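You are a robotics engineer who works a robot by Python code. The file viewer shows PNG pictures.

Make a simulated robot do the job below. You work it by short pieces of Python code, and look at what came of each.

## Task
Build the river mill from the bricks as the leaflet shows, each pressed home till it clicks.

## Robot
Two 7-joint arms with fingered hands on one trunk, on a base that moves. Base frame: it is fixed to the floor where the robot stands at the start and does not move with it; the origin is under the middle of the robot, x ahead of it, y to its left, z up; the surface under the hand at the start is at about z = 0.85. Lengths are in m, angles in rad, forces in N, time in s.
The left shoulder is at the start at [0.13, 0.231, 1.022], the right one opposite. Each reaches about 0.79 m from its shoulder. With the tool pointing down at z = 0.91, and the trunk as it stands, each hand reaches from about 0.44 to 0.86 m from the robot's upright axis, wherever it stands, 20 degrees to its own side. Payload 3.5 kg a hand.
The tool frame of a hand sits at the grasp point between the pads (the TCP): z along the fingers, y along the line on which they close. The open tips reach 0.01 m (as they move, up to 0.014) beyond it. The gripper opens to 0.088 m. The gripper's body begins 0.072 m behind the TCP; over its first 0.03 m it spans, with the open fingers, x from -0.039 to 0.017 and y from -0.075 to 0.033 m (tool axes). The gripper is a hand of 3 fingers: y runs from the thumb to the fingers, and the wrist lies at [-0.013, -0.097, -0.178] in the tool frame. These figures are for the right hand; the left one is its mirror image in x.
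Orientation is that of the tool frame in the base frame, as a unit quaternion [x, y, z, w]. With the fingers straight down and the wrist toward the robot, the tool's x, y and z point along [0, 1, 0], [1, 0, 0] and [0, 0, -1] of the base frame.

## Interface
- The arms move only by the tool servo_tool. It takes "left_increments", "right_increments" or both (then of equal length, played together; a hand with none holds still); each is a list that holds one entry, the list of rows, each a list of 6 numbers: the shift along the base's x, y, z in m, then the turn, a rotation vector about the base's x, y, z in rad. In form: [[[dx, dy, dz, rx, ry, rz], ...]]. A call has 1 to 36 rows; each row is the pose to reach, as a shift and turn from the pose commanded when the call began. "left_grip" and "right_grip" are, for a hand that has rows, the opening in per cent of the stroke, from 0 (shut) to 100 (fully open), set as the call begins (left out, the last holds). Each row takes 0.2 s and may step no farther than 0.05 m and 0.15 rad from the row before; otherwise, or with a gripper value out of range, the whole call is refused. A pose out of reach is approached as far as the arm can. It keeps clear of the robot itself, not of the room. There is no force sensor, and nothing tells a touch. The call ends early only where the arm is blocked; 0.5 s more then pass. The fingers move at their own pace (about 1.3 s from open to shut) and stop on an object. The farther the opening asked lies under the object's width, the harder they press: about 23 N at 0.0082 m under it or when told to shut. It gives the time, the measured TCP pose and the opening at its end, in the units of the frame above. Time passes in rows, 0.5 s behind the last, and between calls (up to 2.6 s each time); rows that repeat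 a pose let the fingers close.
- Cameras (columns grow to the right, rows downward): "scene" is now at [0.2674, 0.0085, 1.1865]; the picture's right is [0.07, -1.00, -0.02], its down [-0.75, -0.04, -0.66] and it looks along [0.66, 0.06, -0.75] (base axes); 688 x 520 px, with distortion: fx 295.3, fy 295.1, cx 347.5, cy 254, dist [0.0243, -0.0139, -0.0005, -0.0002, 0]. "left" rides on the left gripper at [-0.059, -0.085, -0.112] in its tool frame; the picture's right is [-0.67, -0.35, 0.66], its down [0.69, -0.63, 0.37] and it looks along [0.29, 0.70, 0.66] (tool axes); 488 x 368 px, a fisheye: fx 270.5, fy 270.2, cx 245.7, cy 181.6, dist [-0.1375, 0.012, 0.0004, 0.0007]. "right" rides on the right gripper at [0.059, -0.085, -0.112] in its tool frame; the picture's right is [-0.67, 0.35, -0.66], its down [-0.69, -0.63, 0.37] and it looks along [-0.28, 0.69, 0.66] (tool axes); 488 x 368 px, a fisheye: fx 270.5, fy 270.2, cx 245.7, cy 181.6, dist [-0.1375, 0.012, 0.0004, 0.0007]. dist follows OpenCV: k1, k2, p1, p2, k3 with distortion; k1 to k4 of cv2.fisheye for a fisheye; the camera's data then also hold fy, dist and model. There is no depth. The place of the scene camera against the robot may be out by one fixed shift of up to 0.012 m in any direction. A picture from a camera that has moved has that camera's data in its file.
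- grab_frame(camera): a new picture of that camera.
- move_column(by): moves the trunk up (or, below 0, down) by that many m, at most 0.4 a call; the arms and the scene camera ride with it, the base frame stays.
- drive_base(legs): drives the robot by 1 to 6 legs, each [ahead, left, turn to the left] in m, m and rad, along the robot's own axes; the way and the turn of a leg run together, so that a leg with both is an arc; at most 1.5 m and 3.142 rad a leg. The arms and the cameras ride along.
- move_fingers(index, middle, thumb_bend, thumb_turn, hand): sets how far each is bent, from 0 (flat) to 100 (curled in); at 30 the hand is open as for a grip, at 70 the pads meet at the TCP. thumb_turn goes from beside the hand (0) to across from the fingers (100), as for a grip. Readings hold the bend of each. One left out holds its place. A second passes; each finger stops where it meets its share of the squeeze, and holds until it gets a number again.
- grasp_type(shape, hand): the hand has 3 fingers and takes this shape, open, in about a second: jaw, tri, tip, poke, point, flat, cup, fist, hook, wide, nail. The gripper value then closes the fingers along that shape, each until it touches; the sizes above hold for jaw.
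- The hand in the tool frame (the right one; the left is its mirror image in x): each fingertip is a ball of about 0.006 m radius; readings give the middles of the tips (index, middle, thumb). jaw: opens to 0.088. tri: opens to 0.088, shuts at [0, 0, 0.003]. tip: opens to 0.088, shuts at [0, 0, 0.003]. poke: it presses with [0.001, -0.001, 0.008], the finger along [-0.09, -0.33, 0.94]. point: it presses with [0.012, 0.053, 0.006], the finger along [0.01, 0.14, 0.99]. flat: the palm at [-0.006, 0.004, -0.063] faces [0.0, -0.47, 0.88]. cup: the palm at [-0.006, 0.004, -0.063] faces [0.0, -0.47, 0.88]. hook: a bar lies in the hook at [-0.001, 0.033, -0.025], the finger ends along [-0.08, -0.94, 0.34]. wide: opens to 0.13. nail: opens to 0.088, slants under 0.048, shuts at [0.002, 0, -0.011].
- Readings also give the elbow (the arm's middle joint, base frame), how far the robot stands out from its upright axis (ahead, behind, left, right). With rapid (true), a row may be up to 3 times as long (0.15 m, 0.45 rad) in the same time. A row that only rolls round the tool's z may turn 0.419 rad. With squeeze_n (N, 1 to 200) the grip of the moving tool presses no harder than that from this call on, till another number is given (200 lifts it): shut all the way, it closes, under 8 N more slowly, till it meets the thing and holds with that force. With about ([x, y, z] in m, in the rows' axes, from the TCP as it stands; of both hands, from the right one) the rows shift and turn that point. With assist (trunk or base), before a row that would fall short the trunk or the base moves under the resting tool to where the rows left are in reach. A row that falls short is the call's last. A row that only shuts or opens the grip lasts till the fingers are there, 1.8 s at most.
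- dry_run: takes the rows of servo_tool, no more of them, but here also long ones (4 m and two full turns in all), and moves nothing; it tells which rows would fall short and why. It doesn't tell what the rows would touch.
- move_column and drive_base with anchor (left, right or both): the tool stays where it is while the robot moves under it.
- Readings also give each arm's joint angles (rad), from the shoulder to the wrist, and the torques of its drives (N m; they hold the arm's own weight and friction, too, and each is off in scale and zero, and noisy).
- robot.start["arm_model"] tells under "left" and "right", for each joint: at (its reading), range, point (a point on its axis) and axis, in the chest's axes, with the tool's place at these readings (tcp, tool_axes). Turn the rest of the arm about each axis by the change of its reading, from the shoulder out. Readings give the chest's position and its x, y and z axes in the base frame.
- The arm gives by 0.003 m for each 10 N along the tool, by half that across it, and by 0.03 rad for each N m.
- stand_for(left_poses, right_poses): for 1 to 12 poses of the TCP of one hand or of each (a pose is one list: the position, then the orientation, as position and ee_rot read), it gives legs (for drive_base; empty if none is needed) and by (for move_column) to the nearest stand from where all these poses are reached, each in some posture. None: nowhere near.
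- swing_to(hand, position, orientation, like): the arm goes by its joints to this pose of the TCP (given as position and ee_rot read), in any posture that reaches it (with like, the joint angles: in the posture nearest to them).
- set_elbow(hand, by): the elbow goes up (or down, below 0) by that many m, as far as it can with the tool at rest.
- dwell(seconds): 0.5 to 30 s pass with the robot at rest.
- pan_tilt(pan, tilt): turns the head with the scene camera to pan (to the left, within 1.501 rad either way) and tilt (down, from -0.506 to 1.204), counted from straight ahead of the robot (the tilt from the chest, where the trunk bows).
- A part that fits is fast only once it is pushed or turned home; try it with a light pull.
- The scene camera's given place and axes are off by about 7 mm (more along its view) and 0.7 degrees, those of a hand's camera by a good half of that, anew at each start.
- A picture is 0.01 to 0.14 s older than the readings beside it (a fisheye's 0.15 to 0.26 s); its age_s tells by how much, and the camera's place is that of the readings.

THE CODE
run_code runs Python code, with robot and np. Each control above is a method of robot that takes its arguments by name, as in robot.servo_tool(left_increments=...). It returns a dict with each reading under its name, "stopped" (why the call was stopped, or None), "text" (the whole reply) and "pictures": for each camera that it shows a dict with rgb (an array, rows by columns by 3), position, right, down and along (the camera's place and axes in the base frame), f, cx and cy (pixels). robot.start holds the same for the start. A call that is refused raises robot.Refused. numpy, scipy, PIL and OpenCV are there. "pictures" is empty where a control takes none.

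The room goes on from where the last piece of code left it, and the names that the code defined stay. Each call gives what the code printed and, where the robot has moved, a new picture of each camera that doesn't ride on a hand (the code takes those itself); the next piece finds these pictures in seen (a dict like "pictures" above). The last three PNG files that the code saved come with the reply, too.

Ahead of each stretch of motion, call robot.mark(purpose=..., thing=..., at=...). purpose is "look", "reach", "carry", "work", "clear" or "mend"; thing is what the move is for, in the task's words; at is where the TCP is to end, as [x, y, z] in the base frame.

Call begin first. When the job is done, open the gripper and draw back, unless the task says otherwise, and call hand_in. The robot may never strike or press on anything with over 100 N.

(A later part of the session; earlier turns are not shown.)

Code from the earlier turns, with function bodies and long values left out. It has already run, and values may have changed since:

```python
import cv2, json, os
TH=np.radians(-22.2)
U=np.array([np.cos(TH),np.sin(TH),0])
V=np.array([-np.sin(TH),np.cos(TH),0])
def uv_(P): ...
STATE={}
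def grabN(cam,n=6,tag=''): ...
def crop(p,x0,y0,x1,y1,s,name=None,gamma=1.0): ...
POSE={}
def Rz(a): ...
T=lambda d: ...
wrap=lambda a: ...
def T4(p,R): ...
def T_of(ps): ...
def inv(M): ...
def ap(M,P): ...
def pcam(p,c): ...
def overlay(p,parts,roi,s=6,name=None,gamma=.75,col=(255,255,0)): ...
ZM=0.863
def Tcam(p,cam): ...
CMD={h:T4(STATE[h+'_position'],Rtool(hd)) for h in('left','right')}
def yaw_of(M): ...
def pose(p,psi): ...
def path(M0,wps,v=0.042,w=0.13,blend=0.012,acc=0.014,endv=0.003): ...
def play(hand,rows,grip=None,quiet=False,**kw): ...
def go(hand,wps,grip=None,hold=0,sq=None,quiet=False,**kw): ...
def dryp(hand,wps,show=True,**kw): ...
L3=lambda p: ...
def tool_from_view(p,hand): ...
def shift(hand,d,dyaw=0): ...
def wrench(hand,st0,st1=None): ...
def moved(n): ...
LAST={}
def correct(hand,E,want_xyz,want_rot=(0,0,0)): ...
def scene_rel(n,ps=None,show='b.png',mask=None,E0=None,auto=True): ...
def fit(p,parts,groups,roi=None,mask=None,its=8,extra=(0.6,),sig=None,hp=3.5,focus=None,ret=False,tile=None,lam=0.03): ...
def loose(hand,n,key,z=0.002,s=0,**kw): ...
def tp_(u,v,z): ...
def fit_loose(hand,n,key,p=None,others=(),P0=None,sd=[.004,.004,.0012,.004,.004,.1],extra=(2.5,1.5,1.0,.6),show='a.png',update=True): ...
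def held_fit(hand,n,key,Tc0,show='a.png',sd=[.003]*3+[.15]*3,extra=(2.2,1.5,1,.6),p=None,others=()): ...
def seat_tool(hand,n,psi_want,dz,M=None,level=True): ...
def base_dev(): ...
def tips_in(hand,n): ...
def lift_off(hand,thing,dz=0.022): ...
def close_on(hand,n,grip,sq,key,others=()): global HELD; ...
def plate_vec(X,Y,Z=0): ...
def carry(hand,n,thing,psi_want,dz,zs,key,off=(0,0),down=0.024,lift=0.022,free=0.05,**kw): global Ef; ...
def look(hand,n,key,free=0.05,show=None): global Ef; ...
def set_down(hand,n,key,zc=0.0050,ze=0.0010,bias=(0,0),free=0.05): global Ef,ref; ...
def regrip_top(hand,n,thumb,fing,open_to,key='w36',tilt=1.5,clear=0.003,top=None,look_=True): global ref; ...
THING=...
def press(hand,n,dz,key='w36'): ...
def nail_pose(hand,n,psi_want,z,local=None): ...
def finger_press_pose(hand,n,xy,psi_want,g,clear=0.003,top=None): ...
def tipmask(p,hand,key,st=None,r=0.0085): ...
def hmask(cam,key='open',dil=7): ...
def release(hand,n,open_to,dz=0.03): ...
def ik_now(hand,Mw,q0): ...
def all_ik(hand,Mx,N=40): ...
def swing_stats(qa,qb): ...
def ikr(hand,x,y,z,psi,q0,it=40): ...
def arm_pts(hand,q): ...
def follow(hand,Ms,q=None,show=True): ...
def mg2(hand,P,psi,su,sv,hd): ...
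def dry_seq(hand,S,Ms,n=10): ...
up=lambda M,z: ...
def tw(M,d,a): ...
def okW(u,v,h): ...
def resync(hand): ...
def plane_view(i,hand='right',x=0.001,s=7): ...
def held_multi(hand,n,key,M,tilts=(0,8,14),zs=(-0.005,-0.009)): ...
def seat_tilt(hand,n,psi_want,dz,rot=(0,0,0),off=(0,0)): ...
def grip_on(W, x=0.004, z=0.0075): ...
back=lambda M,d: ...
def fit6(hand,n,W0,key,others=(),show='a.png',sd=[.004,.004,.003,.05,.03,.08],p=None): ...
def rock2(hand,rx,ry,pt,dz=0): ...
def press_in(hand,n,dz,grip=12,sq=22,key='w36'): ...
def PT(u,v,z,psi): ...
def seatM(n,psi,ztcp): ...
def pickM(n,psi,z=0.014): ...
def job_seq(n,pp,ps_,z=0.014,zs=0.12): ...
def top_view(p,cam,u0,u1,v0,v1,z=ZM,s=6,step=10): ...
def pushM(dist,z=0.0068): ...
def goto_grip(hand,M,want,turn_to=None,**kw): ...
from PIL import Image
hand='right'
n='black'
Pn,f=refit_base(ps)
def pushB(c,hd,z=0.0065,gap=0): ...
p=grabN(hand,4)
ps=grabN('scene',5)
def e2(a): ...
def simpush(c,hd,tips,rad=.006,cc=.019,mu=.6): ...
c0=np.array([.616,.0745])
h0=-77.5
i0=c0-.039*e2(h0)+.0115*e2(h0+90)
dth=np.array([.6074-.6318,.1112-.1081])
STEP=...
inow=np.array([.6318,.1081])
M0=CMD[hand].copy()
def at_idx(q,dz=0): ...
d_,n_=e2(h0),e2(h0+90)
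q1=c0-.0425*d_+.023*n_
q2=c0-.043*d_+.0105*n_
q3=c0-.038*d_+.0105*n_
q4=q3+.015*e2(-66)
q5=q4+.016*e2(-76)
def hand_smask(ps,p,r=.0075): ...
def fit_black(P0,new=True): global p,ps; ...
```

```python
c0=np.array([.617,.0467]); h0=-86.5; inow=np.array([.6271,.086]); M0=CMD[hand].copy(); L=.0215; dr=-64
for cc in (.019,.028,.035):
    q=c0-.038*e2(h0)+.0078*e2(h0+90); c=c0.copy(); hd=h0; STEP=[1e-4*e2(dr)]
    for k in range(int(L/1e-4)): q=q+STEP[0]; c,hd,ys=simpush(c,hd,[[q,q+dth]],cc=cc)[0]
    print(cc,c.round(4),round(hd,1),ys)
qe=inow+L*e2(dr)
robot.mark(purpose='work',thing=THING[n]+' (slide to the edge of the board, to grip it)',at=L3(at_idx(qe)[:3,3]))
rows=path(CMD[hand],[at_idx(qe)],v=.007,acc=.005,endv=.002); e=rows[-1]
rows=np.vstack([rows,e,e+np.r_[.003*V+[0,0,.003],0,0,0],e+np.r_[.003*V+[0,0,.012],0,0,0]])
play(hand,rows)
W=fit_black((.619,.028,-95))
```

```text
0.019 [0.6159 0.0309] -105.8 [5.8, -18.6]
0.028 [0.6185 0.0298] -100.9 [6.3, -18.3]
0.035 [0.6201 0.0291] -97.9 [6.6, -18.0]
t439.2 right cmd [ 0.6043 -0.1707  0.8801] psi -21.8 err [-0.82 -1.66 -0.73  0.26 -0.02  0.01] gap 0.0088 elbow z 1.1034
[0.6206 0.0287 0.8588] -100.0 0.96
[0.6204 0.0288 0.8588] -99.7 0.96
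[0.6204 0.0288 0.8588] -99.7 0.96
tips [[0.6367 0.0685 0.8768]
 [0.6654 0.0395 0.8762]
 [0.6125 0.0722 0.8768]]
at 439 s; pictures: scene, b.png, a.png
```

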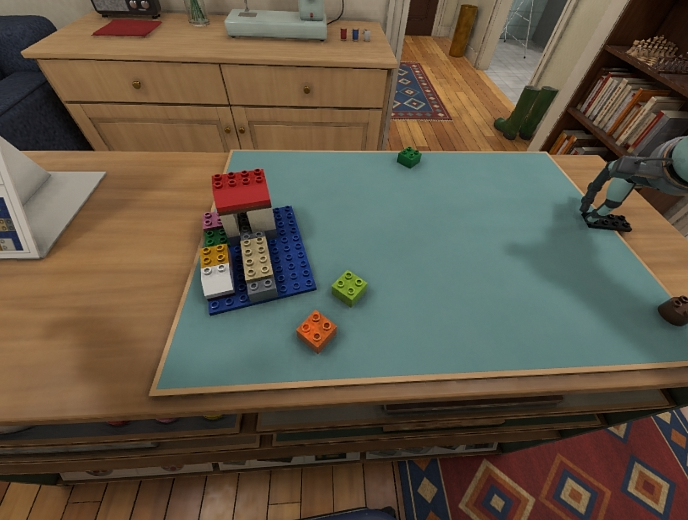

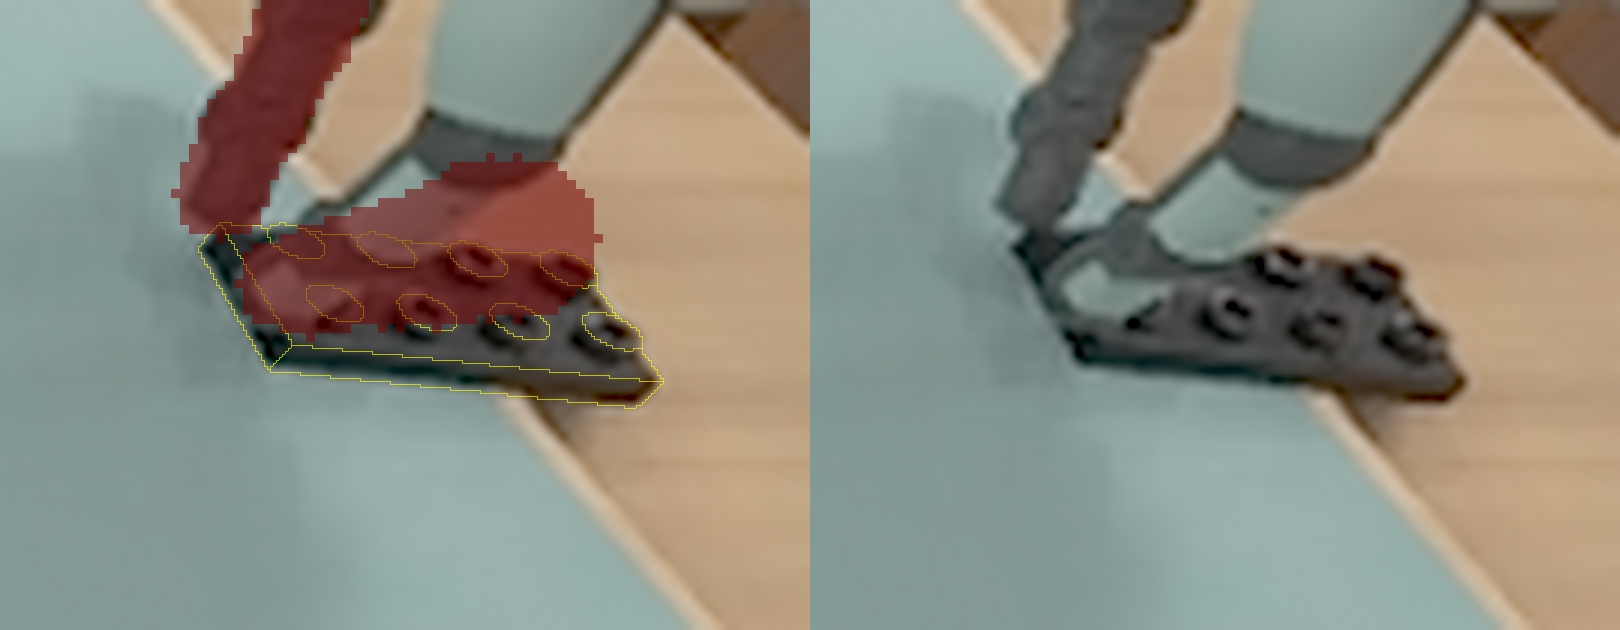

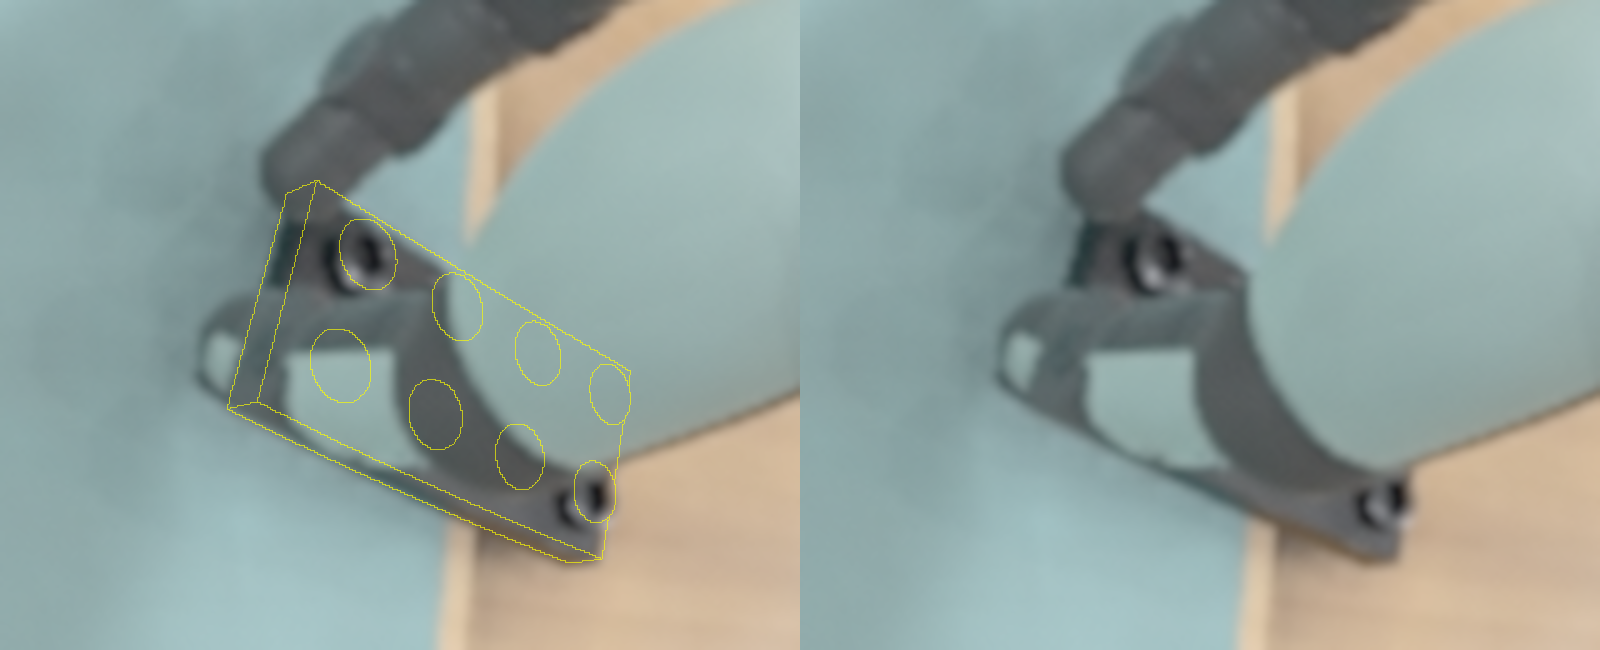

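```python
POSE[n]=np.array([W[0,3],W[1,3],ZM,np.arctan2(W[1,0],W[0,0])]); cB=uv_(W[:3,3])[0,:2]; hB=np.degrees(POSE[n][3]-TH)
g_=cB+.0187*e2(hB); dcmd=CMD[hand][:3,3]-tool_from_view(p,hand)[:3,3]; dcmd[2]=0; print(dcmd*1e3)
Mg=PT(g_[0],g_[1],.0055,hB+90+2.5); Mg[:3,3]+=dcmd
robot.mark(purpose='reach',thing=THING[n],at=L3(Mg[:3,3]))
mid=pose((CMD[hand][:3,3]+Mg[:3,3])/2*[1,1,0]+[0,0,ZM+.029],T(-15))
wp=[shift(hand,[0,0,.005]),mid,up(Mg,.020),up(Mg,.011)]
if 'every' in dryp(hand,wp+[Mg],blend=.004):
    go(hand,wp,grip=51,sq=200,v=.014,acc=.008,endv=.002,blend=.004); print(STATE['right_fingertips'])
    M,Wc=fit_loose(hand,n,'w36')
```

```text
[1.2232 2.5997 0.    ]
6 rows: every row is in reach
t440.9 right cmd [ 0.5766 -0.2211  0.8753] psi -7.2 err [ 0.36 -1.34 -1.03  0.35  0.07 -0.22] gap 0.0436 elbow z 1.0944
[[0.0051, 0.0273, 0.0039], [-0.0094, 0.0289, 0.0032], [0.0008, -0.0291, 0.0035]]
black in tool [17.5  0.8 19.3] table [0.6213 0.0293 0.8563] yaw -100.5 cmd frame [0.6204 0.0305 0.8561] expl 0.94 moved [-0.7  0.8 -2.5 -0.6 -0.2 -0.8]
at 441 s; pictures: scene, a.png
```

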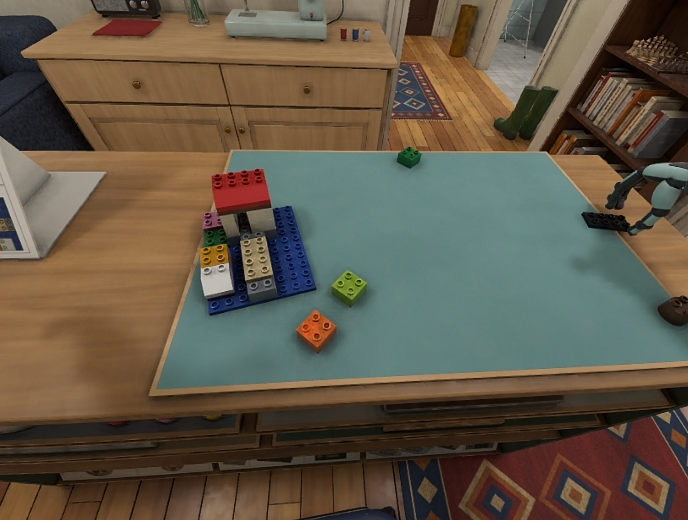

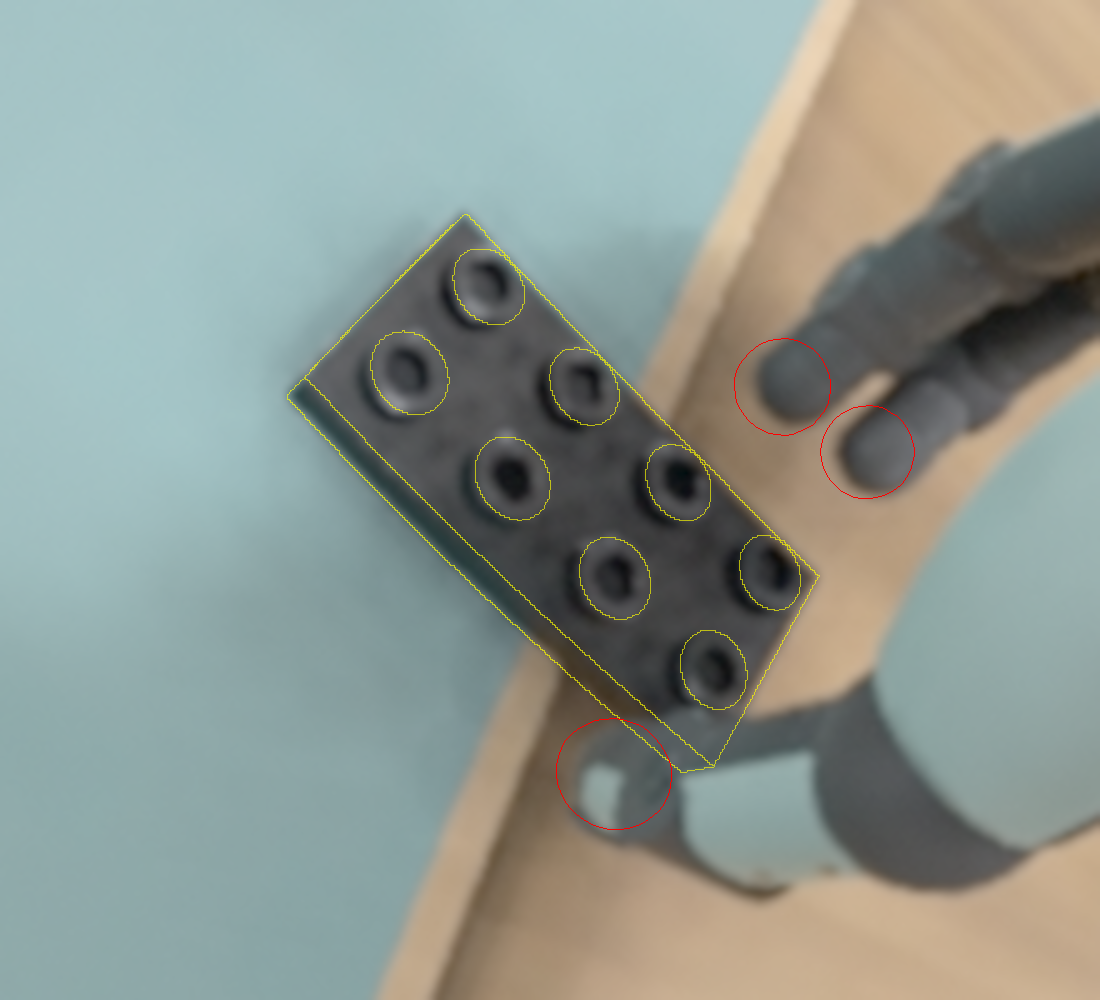

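```python
p=grabN(hand,4); Image.fromarray(np.clip(p['rgb'],0,255).astype(np.uint8)).resize((976,736),Image.LANCZOS).save('r.png')
print({k:v for k,v in p.items() if k in('f','fy','cx','cy','dist','age_s')})
```

```text
{'f': 270.5, 'cx': 245.7, 'cy': 181.6, 'fy': 270.2, 'dist': array([-0.1375,  0.012 ,  0.0004,  0.0007]), 'age_s': 0.185}
at 441 s; pictures: r.png
```

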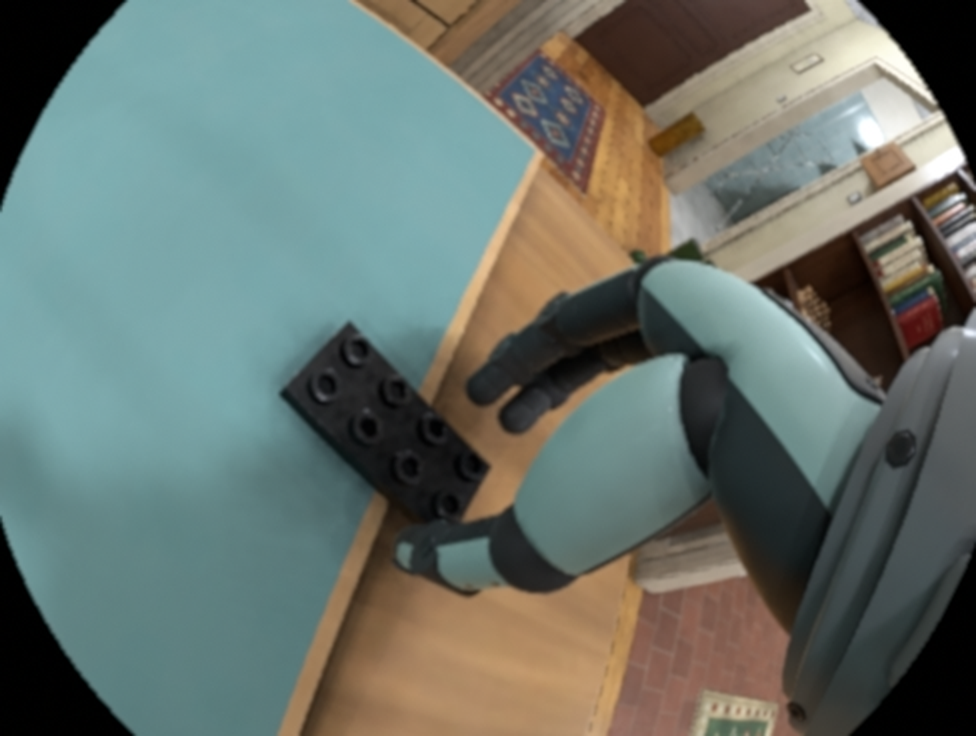

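```python
Mg=CMD[hand]@T4([M[0,3]-.0187,M[1,3]+.0003,.0128],np.eye(3)); ref=dict(STATE)
go(hand,[Mg],v=.006,acc=.005,endv=.0012); print('F',wrench(hand,ref).round(1))
M,W=fit6(hand,n,T4(POSE[n][:3]-[0,0,.002],Rz(POSE[n][3])),'w36')
ps=grabN('scene',5); c=pcam(ps,ap(inv(Tcam(ps,'scene')),POSE[n][:3]))[0].astype(int); roi=(c[0]-45,c[1]-45,c[0]+55,c[1]+35); Image.fromarray(crop(ps,*roi,9,None,.55)).save('b.png')
```

```text
t442.0 right cmd [ 0.577  -0.2227  0.8625] psi -7.2 err [-0.93 -0.93 -0.93  0.35  0.07 -0.22] gap 0.0436 elbow z 1.0939
F [-0.5  0.1  1.3]
black in tool [19.3  0.5  6.6] rot [ 0.1 -1.1 93. ] table [0.6215 0.0309 0.8543] [  -1.    -0.3 -100.4] expl 0.95 tips [[12.8, 27.5, 2.9], [27.2, 29.9, 3.4], [20.1, -28.6, 2.5]]
at 442 s; pictures: scene, a.png, b.png
```

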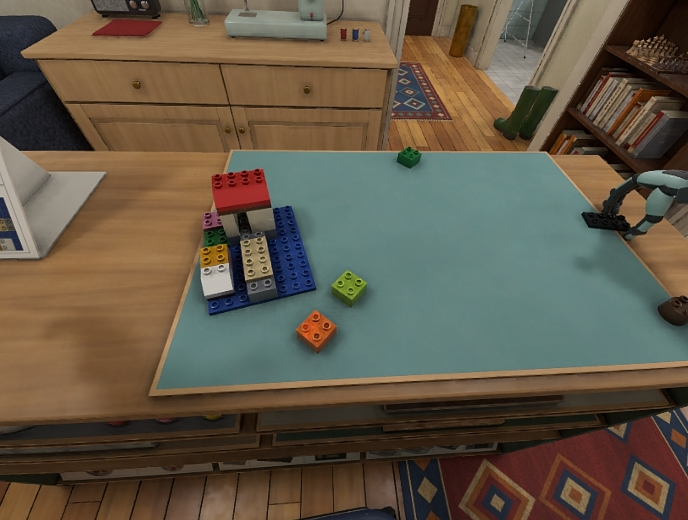

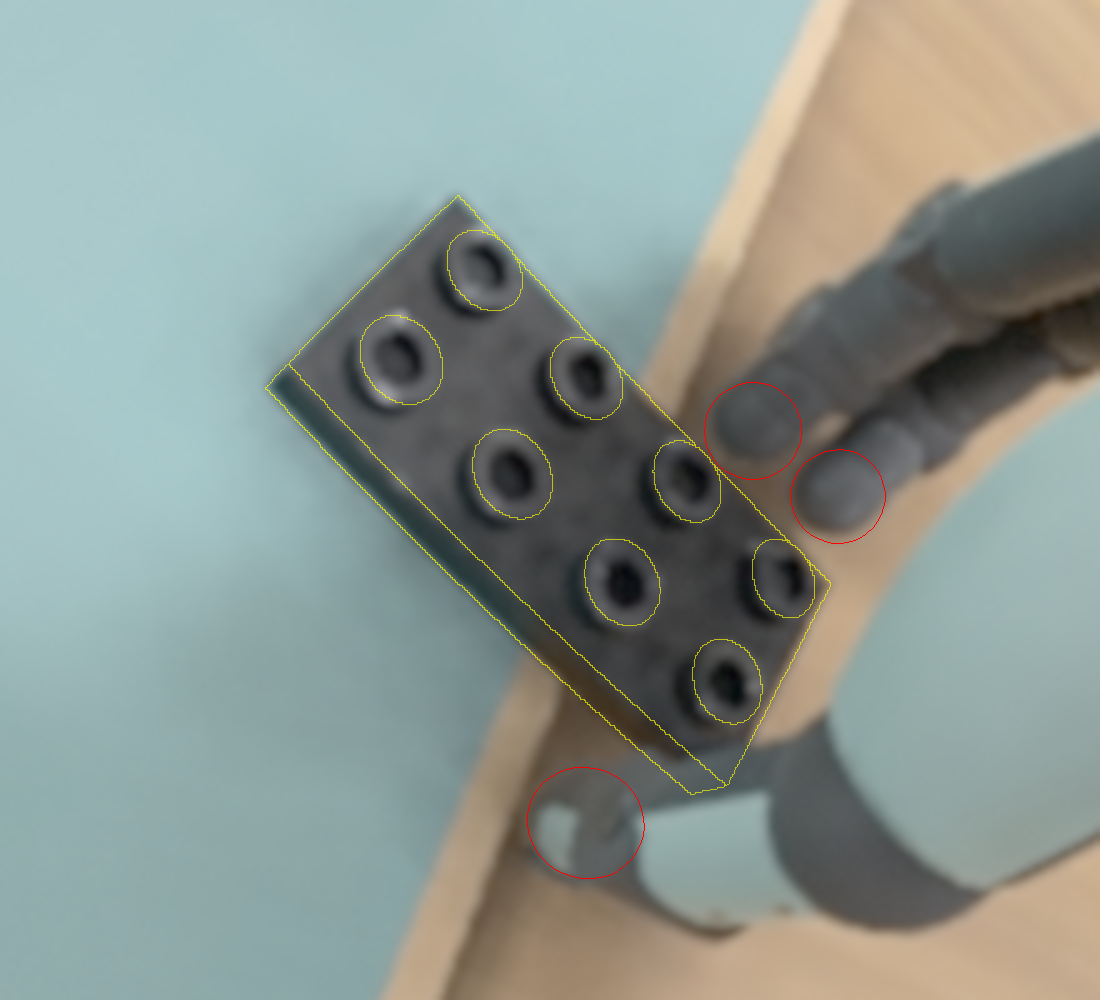

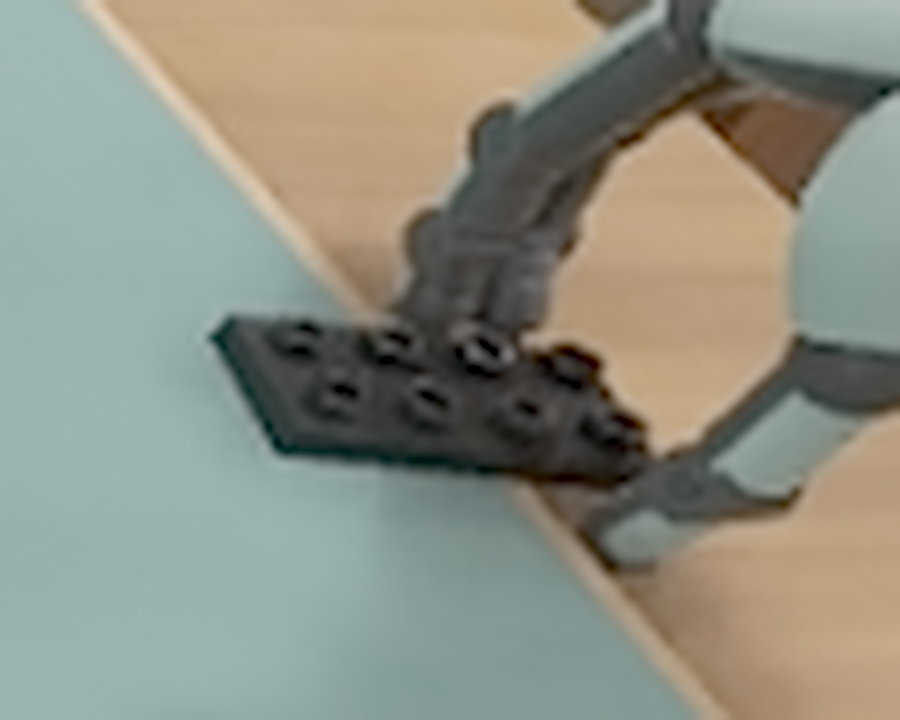

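```python
M0=M.copy(); play(hand,[[0,0,-.0007,0,0,0]]*3,grip=19,squeeze_n=6)
print(STATE['right_fingertips'])
HELD=held_fit(hand,n,'w36',M0,sd=[.003]*3+[.08]*3,extra=(1.8,1,.6))
ps=grabN('scene',5); Image.fromarray(crop(ps,*roi,9,None,.55)).save('b.png')
```

```text
t443.1 right cmd [ 0.577  -0.2227  0.8618] psi -7.2 err [-0.93 -2.53  0.87  0.35  0.07 -0.37] gap 0.0267 elbow z 1.0939
[[0.0052, 0.0197, 0.0035], [-0.0101, 0.0211, 0.0033], [0.0004, -0.0202, 0.0024]]
black in tool mm [19.38  1.56  3.76] up axis deg [-1.1  2. ] x axis -179.8 expl 0.93 tips in part [[14.1, 18.1, 1.2], [29.4, 19.6, 1.7], [19.0, -21.8, 1.0]]
at 443 s; pictures: scene, a.png, b.png
```

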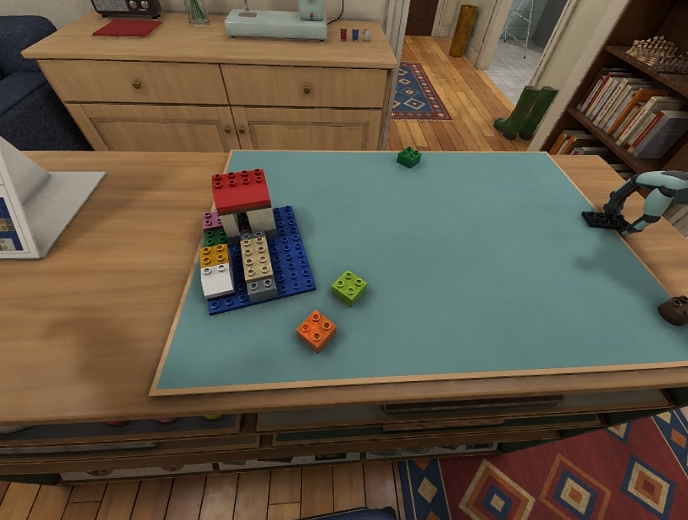

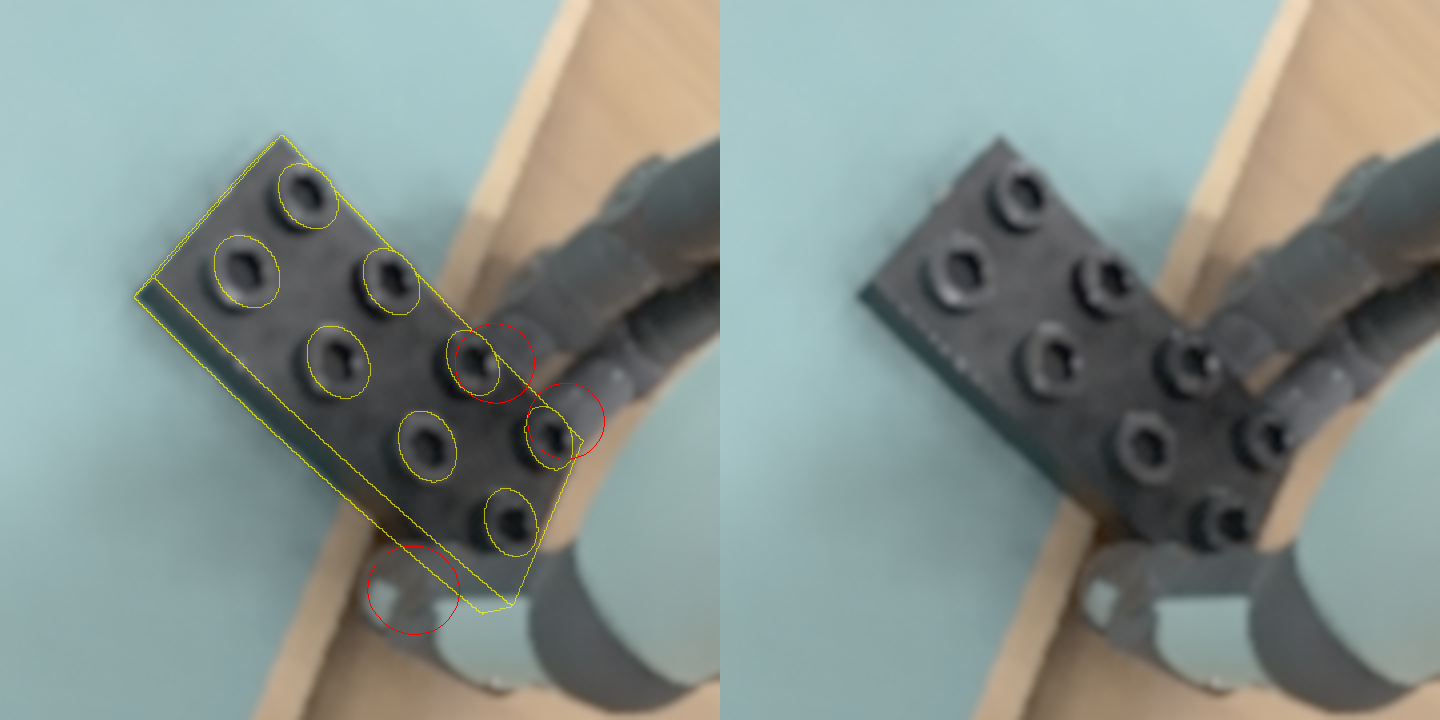

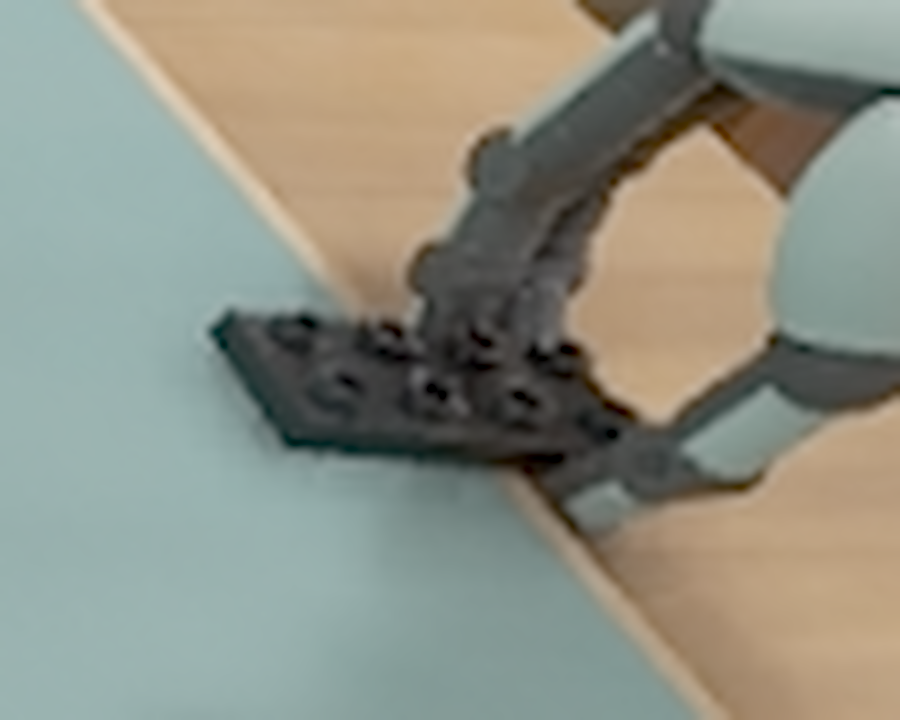

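```python
moved(n); POSE['base']=Pn.copy()
robot.mark(purpose='carry',thing=THING[n],at=L3(seat_tool(hand,n,14,0)[:3,3]))
go(hand,[shift(hand,np.array([0,0,.022])+.010*V)],v=.01,acc=.005,endv=.004); print(STATE['right_fingertips'])
HELD=held_fit(hand,n,'w36',HELD,sd=[.003]*3+[.08]*3,extra=(1.8,1,.6))
ps=grabN('scene',5); Image.fromarray(crop(ps,*roi,9,None,.55)).save('b.png')
```

```text
t444.2 right cmd [ 0.5808 -0.2134  0.8838] psi -7.2 err [-0.51 -1.49 -0.73  0.35  0.07 -0.37] gap 0.0269 elbow z 1.0943
[[0.0046, 0.0185, 0.0037], [-0.0102, 0.0196, 0.0032], [0.0002, -0.0197, 0.0023]]
black in tool mm [19.57 -0.03  3.02] up axis deg [-2.4  1.7] x axis 179.7 expl 0.95 tips in part [[15.1, 18.4, 0.5], [29.9, 19.4, 1.6], [19.2, -19.8, 0.9]]
at 444 s; pictures: scene, a.png, b.png
```

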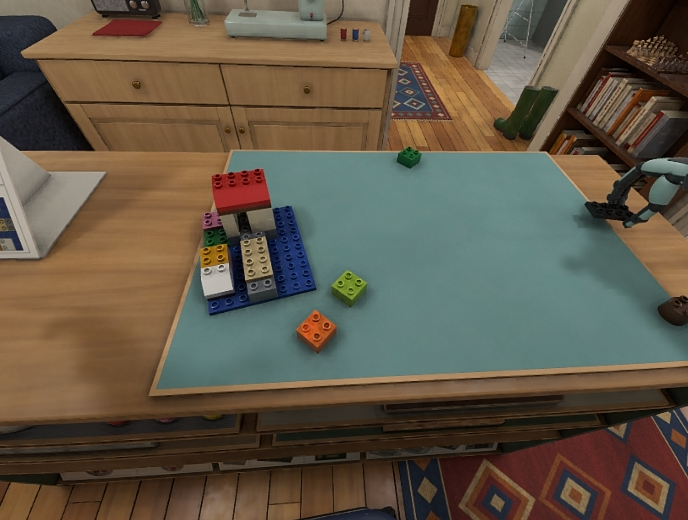

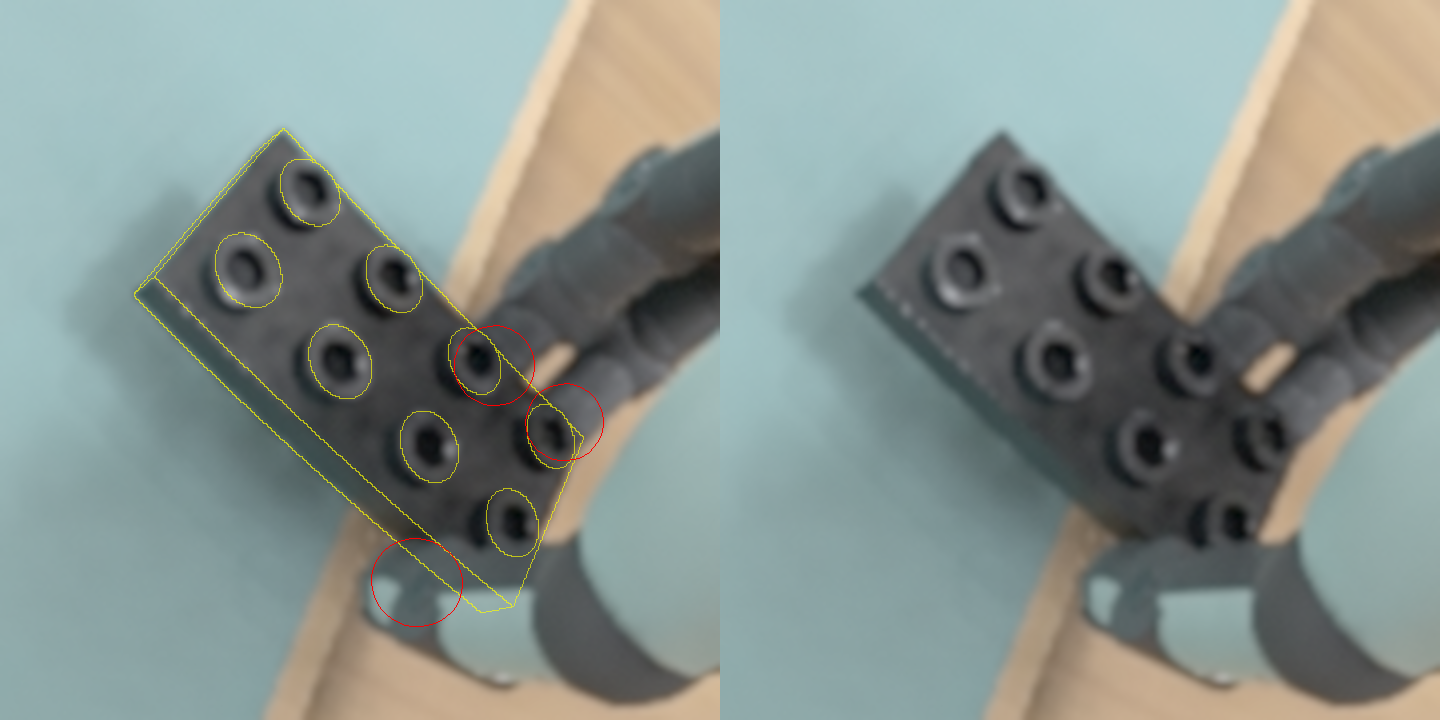

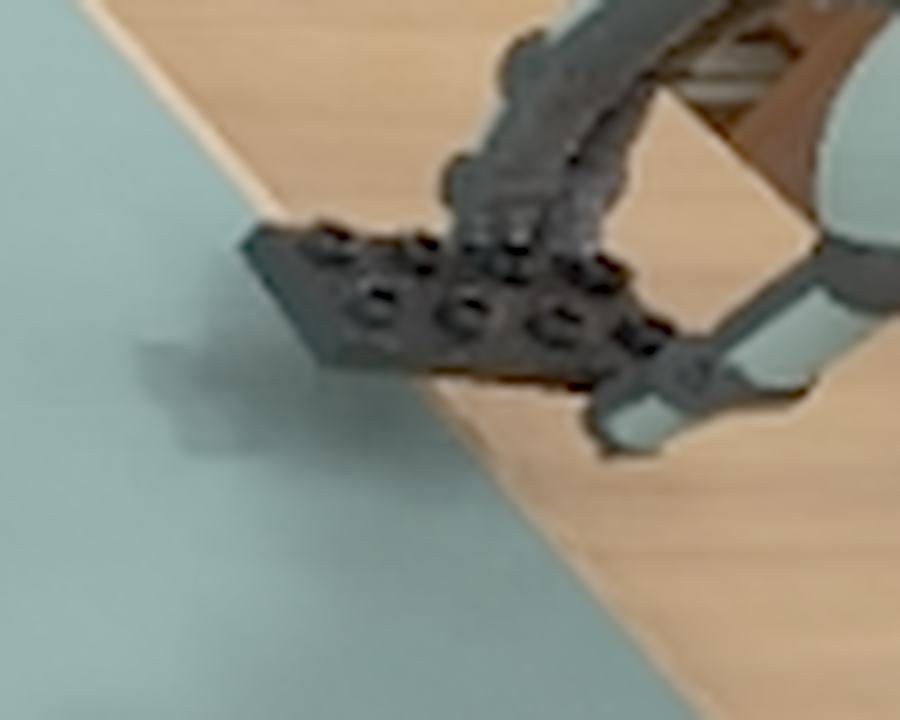

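```python
Mh=seat_tilt(hand,n,14,0.0095); print(uv_(Mh[:3,3]),np.degrees(wrap(yaw_of(Mh)-TH)))
z_=ZM+.126
wp=[PT(.617,.07,.055,-7),PT(.618,.25,.105,0),PT(.620,.42,.124,10),T4(np.r_[Mh[:2,3],z_]-.03*V,Mh[:3,:3]),T4(np.r_[Mh[:2,3],z_-.006],Mh[:3,:3]),Mh]
kw=dict(endv=0.0008,blend=0.008,v=.036,acc=.009)
if 'every' in dryp(hand,wp,**kw):
    go(hand,wp,**kw); print(STATE['right_fingertips'])
    HELD=held_fit(hand,n,'w36',HELD,sd=[.003]*3+[.08]*3,extra=(1.8,1,.6),show=None)
    look(hand,n,'w36',show='b.png'); print(tips_in(hand,n)); base_dev()
```

```text
[[0.6232 0.5701 0.9618]] 13.653791524844008
22 rows: every row is in reach
t449.6 right cmd [0.7924 0.2924 0.9618] psi 13.7 err [-0.99 -1.27 -1.06  0.34  0.12  0.15] gap 0.0247 elbow z 1.1731
[[0.0045, 0.0188, 0.0037], [-0.0096, 0.0198, 0.0026], [-0.0007, -0.0196, 0.0029]]
black in tool mm [19.67 -0.79  3.18] up axis deg [-0.9  1.1] x axis 178.9 expl 0.95 tips in part [[15.6, 19.3, 0.1], [29.7, 20.0, 1.4], [20.0, -19.2, 0.2]]
black vs seat dXYZ [0.66 0.43 7.53] rot [1.82 0.8  0.63] expl 0.95 sd mm [[0.03, 0.03, 0.05], [0.05, 0.12, 0.13]] | base shift [-0.1 -0.1  0.5 -0.3 -0.2  0.1]
   in tool [19.46 -0.41  3.65] tilt [-0.6  0.9]
   scene dXYZ [-1.63  0.46  7.1 ] rot [ 1.78 -0.03  0.84] expl 0.94 chi 6.3 => fused [0.92 0.34 8.1 ] +- [0.39 0.18 0.44]
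[[-18.4, 15.5, 8.7], [-19.3, 29.6, 10.4], [20.0, 20.4, 8.6]]
base off: mm [ 0.2 -0.5  0.7] deg [-0.32 -0.2   0.12]
at 450 s; pictures: scene, a.png, b.png
```

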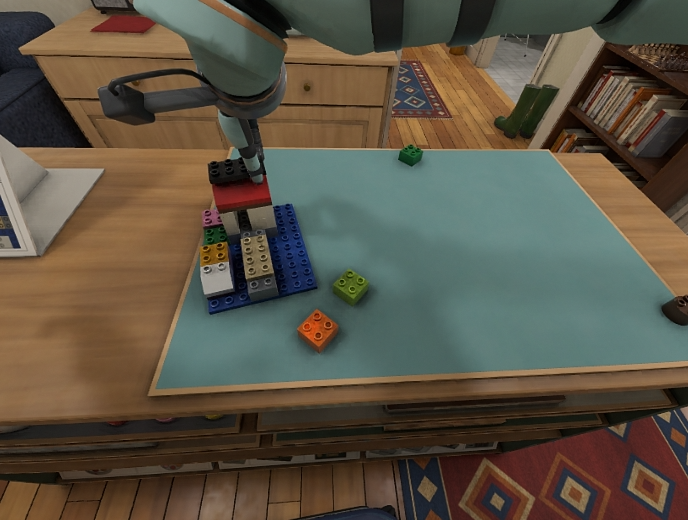

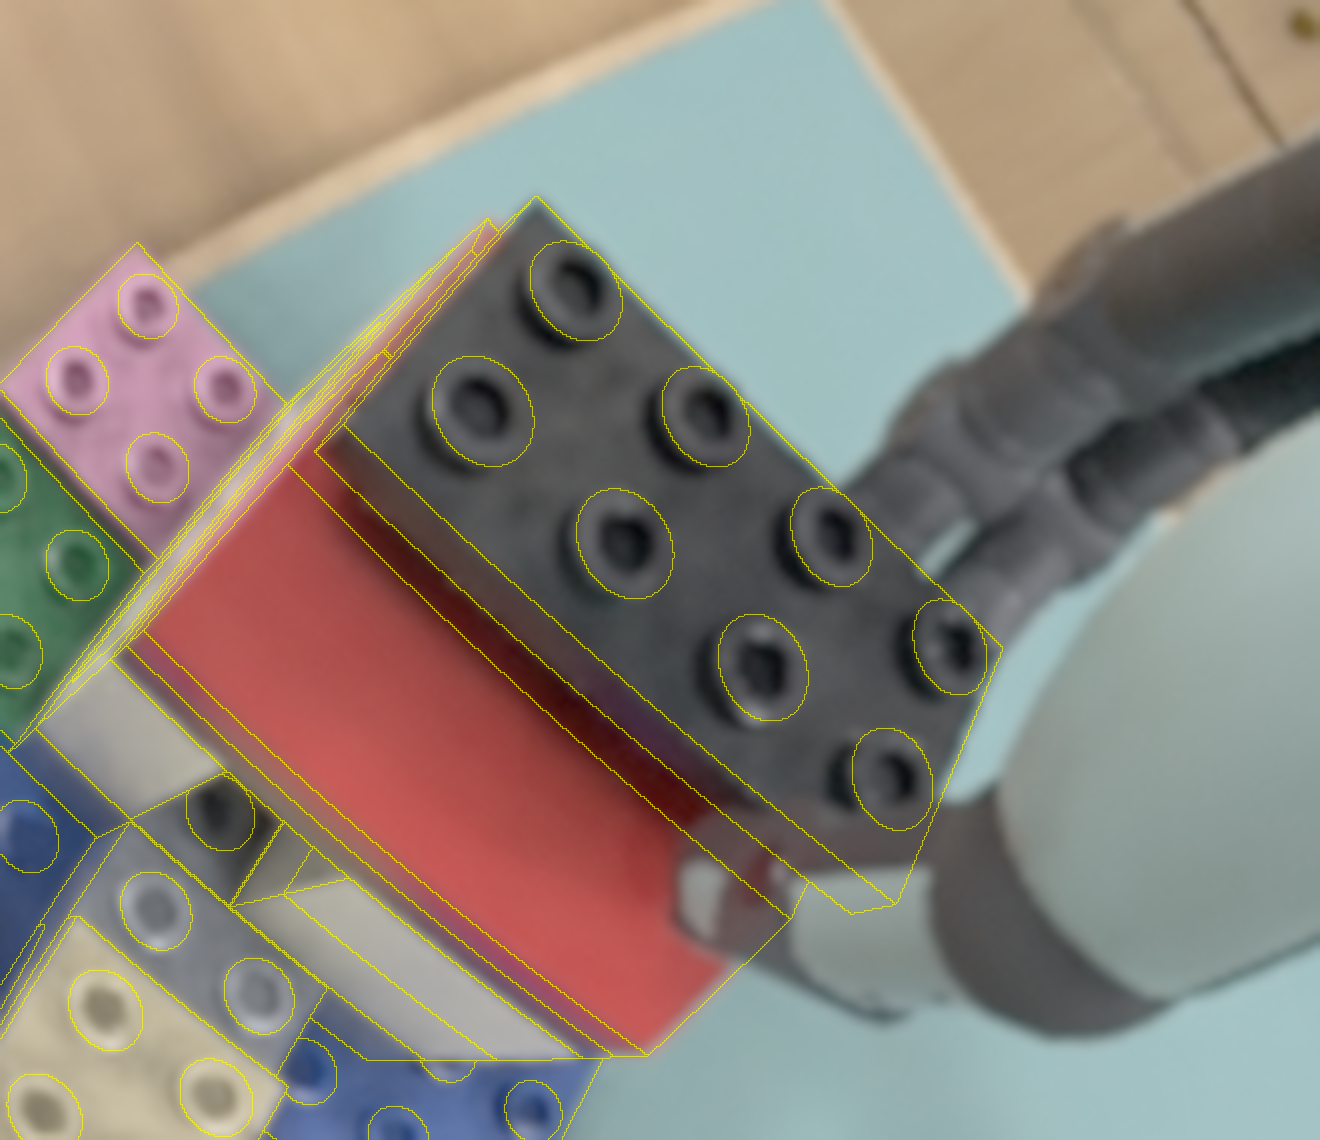

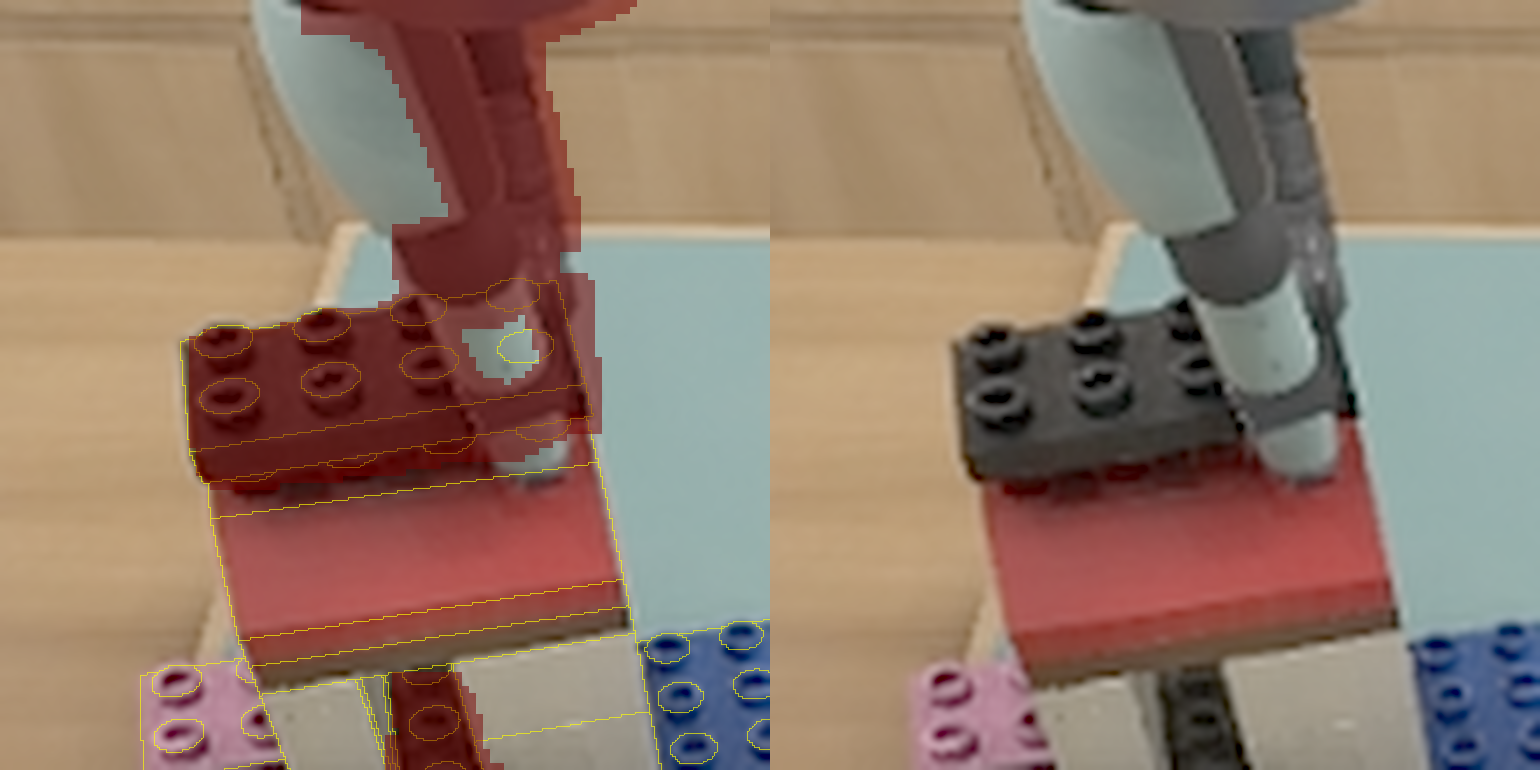

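```python
E=LAST['E'].copy(); E[:3,3]=[.00075,.0004,.0077]; ref=dict(STATE)
go(hand,[correct(hand,E,[0,0,.0056],(2.4,0,0)),correct(hand,E,[0,0,.0038],(2.4,0,0))],v=0.002,acc=0.003,endv=0.0007,blend=0.0005); print('F',wrench(hand,ref).round(1))
loose(hand,n,'w36',z=0.004,N=5,free=0.05,extra=(1.5,1,.6)); print(tips_in(hand,n)); base_dev()
def scene_black(show='b.png'):
    ps=grabN('scene',6); p=LAST['p']; Tt=inv(Tcam(ps,'scene'))@tool_from_view(p,hand); m=np.ones(ps['rgb'].shape[:2],np.uint8); tips=np.array(STATE[hand+'_fingertips'])
    for t in np.linspace(0,1,14):
        q=ap(Tt,tips[2]+t*np.array([0,-.018,-.04])); uv=pcam(ps,q)[0]; cv2.circle(m,tuple(np.round(uv).astype(int)),int(round(320*(.008+.004*t)/np.linalg.norm(q))),0,-1)
    return scene_rel(n,ps=ps,mask=m>0,show=show)
Ef=scene_black()
```

```text
t450.3 right cmd [0.793  0.2927 0.9581] psi 13.0 err [-1.04 -1.82  0.04  0.64  0.15  0.12] gap 0.0247 elbow z 1.1752
F [-2.4 -1.   2.2]
black vs seat dXYZ [0.13 0.86 5.28] rot [ 2.53  0.06 -0.08] expl 0.95 sd mm [[0.03, 0.03, 0.05], [0.05, 0.12, 0.13]] | base shift [-0.2 -0.1 -0.4  0.1 -0.1  0.1]
[[-18.8, 16.1, 6.4], [-19.5, 30.2, 8.2], [19.7, 20.6, 6.8]]
base off: mm [ 0.7 -1.1 -0.3] deg [-0.5  -0.23  0.13]
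   scene dXYZ [-1.14  1.04  4.86] rot [ 2.76  0.59 -0.3 ] expl 0.95 chi 2.3 => fused [0.12 0.91 5.41] +- [0.37 0.18 0.41]
at 450 s; pictures: scene, a.png, b.png
```

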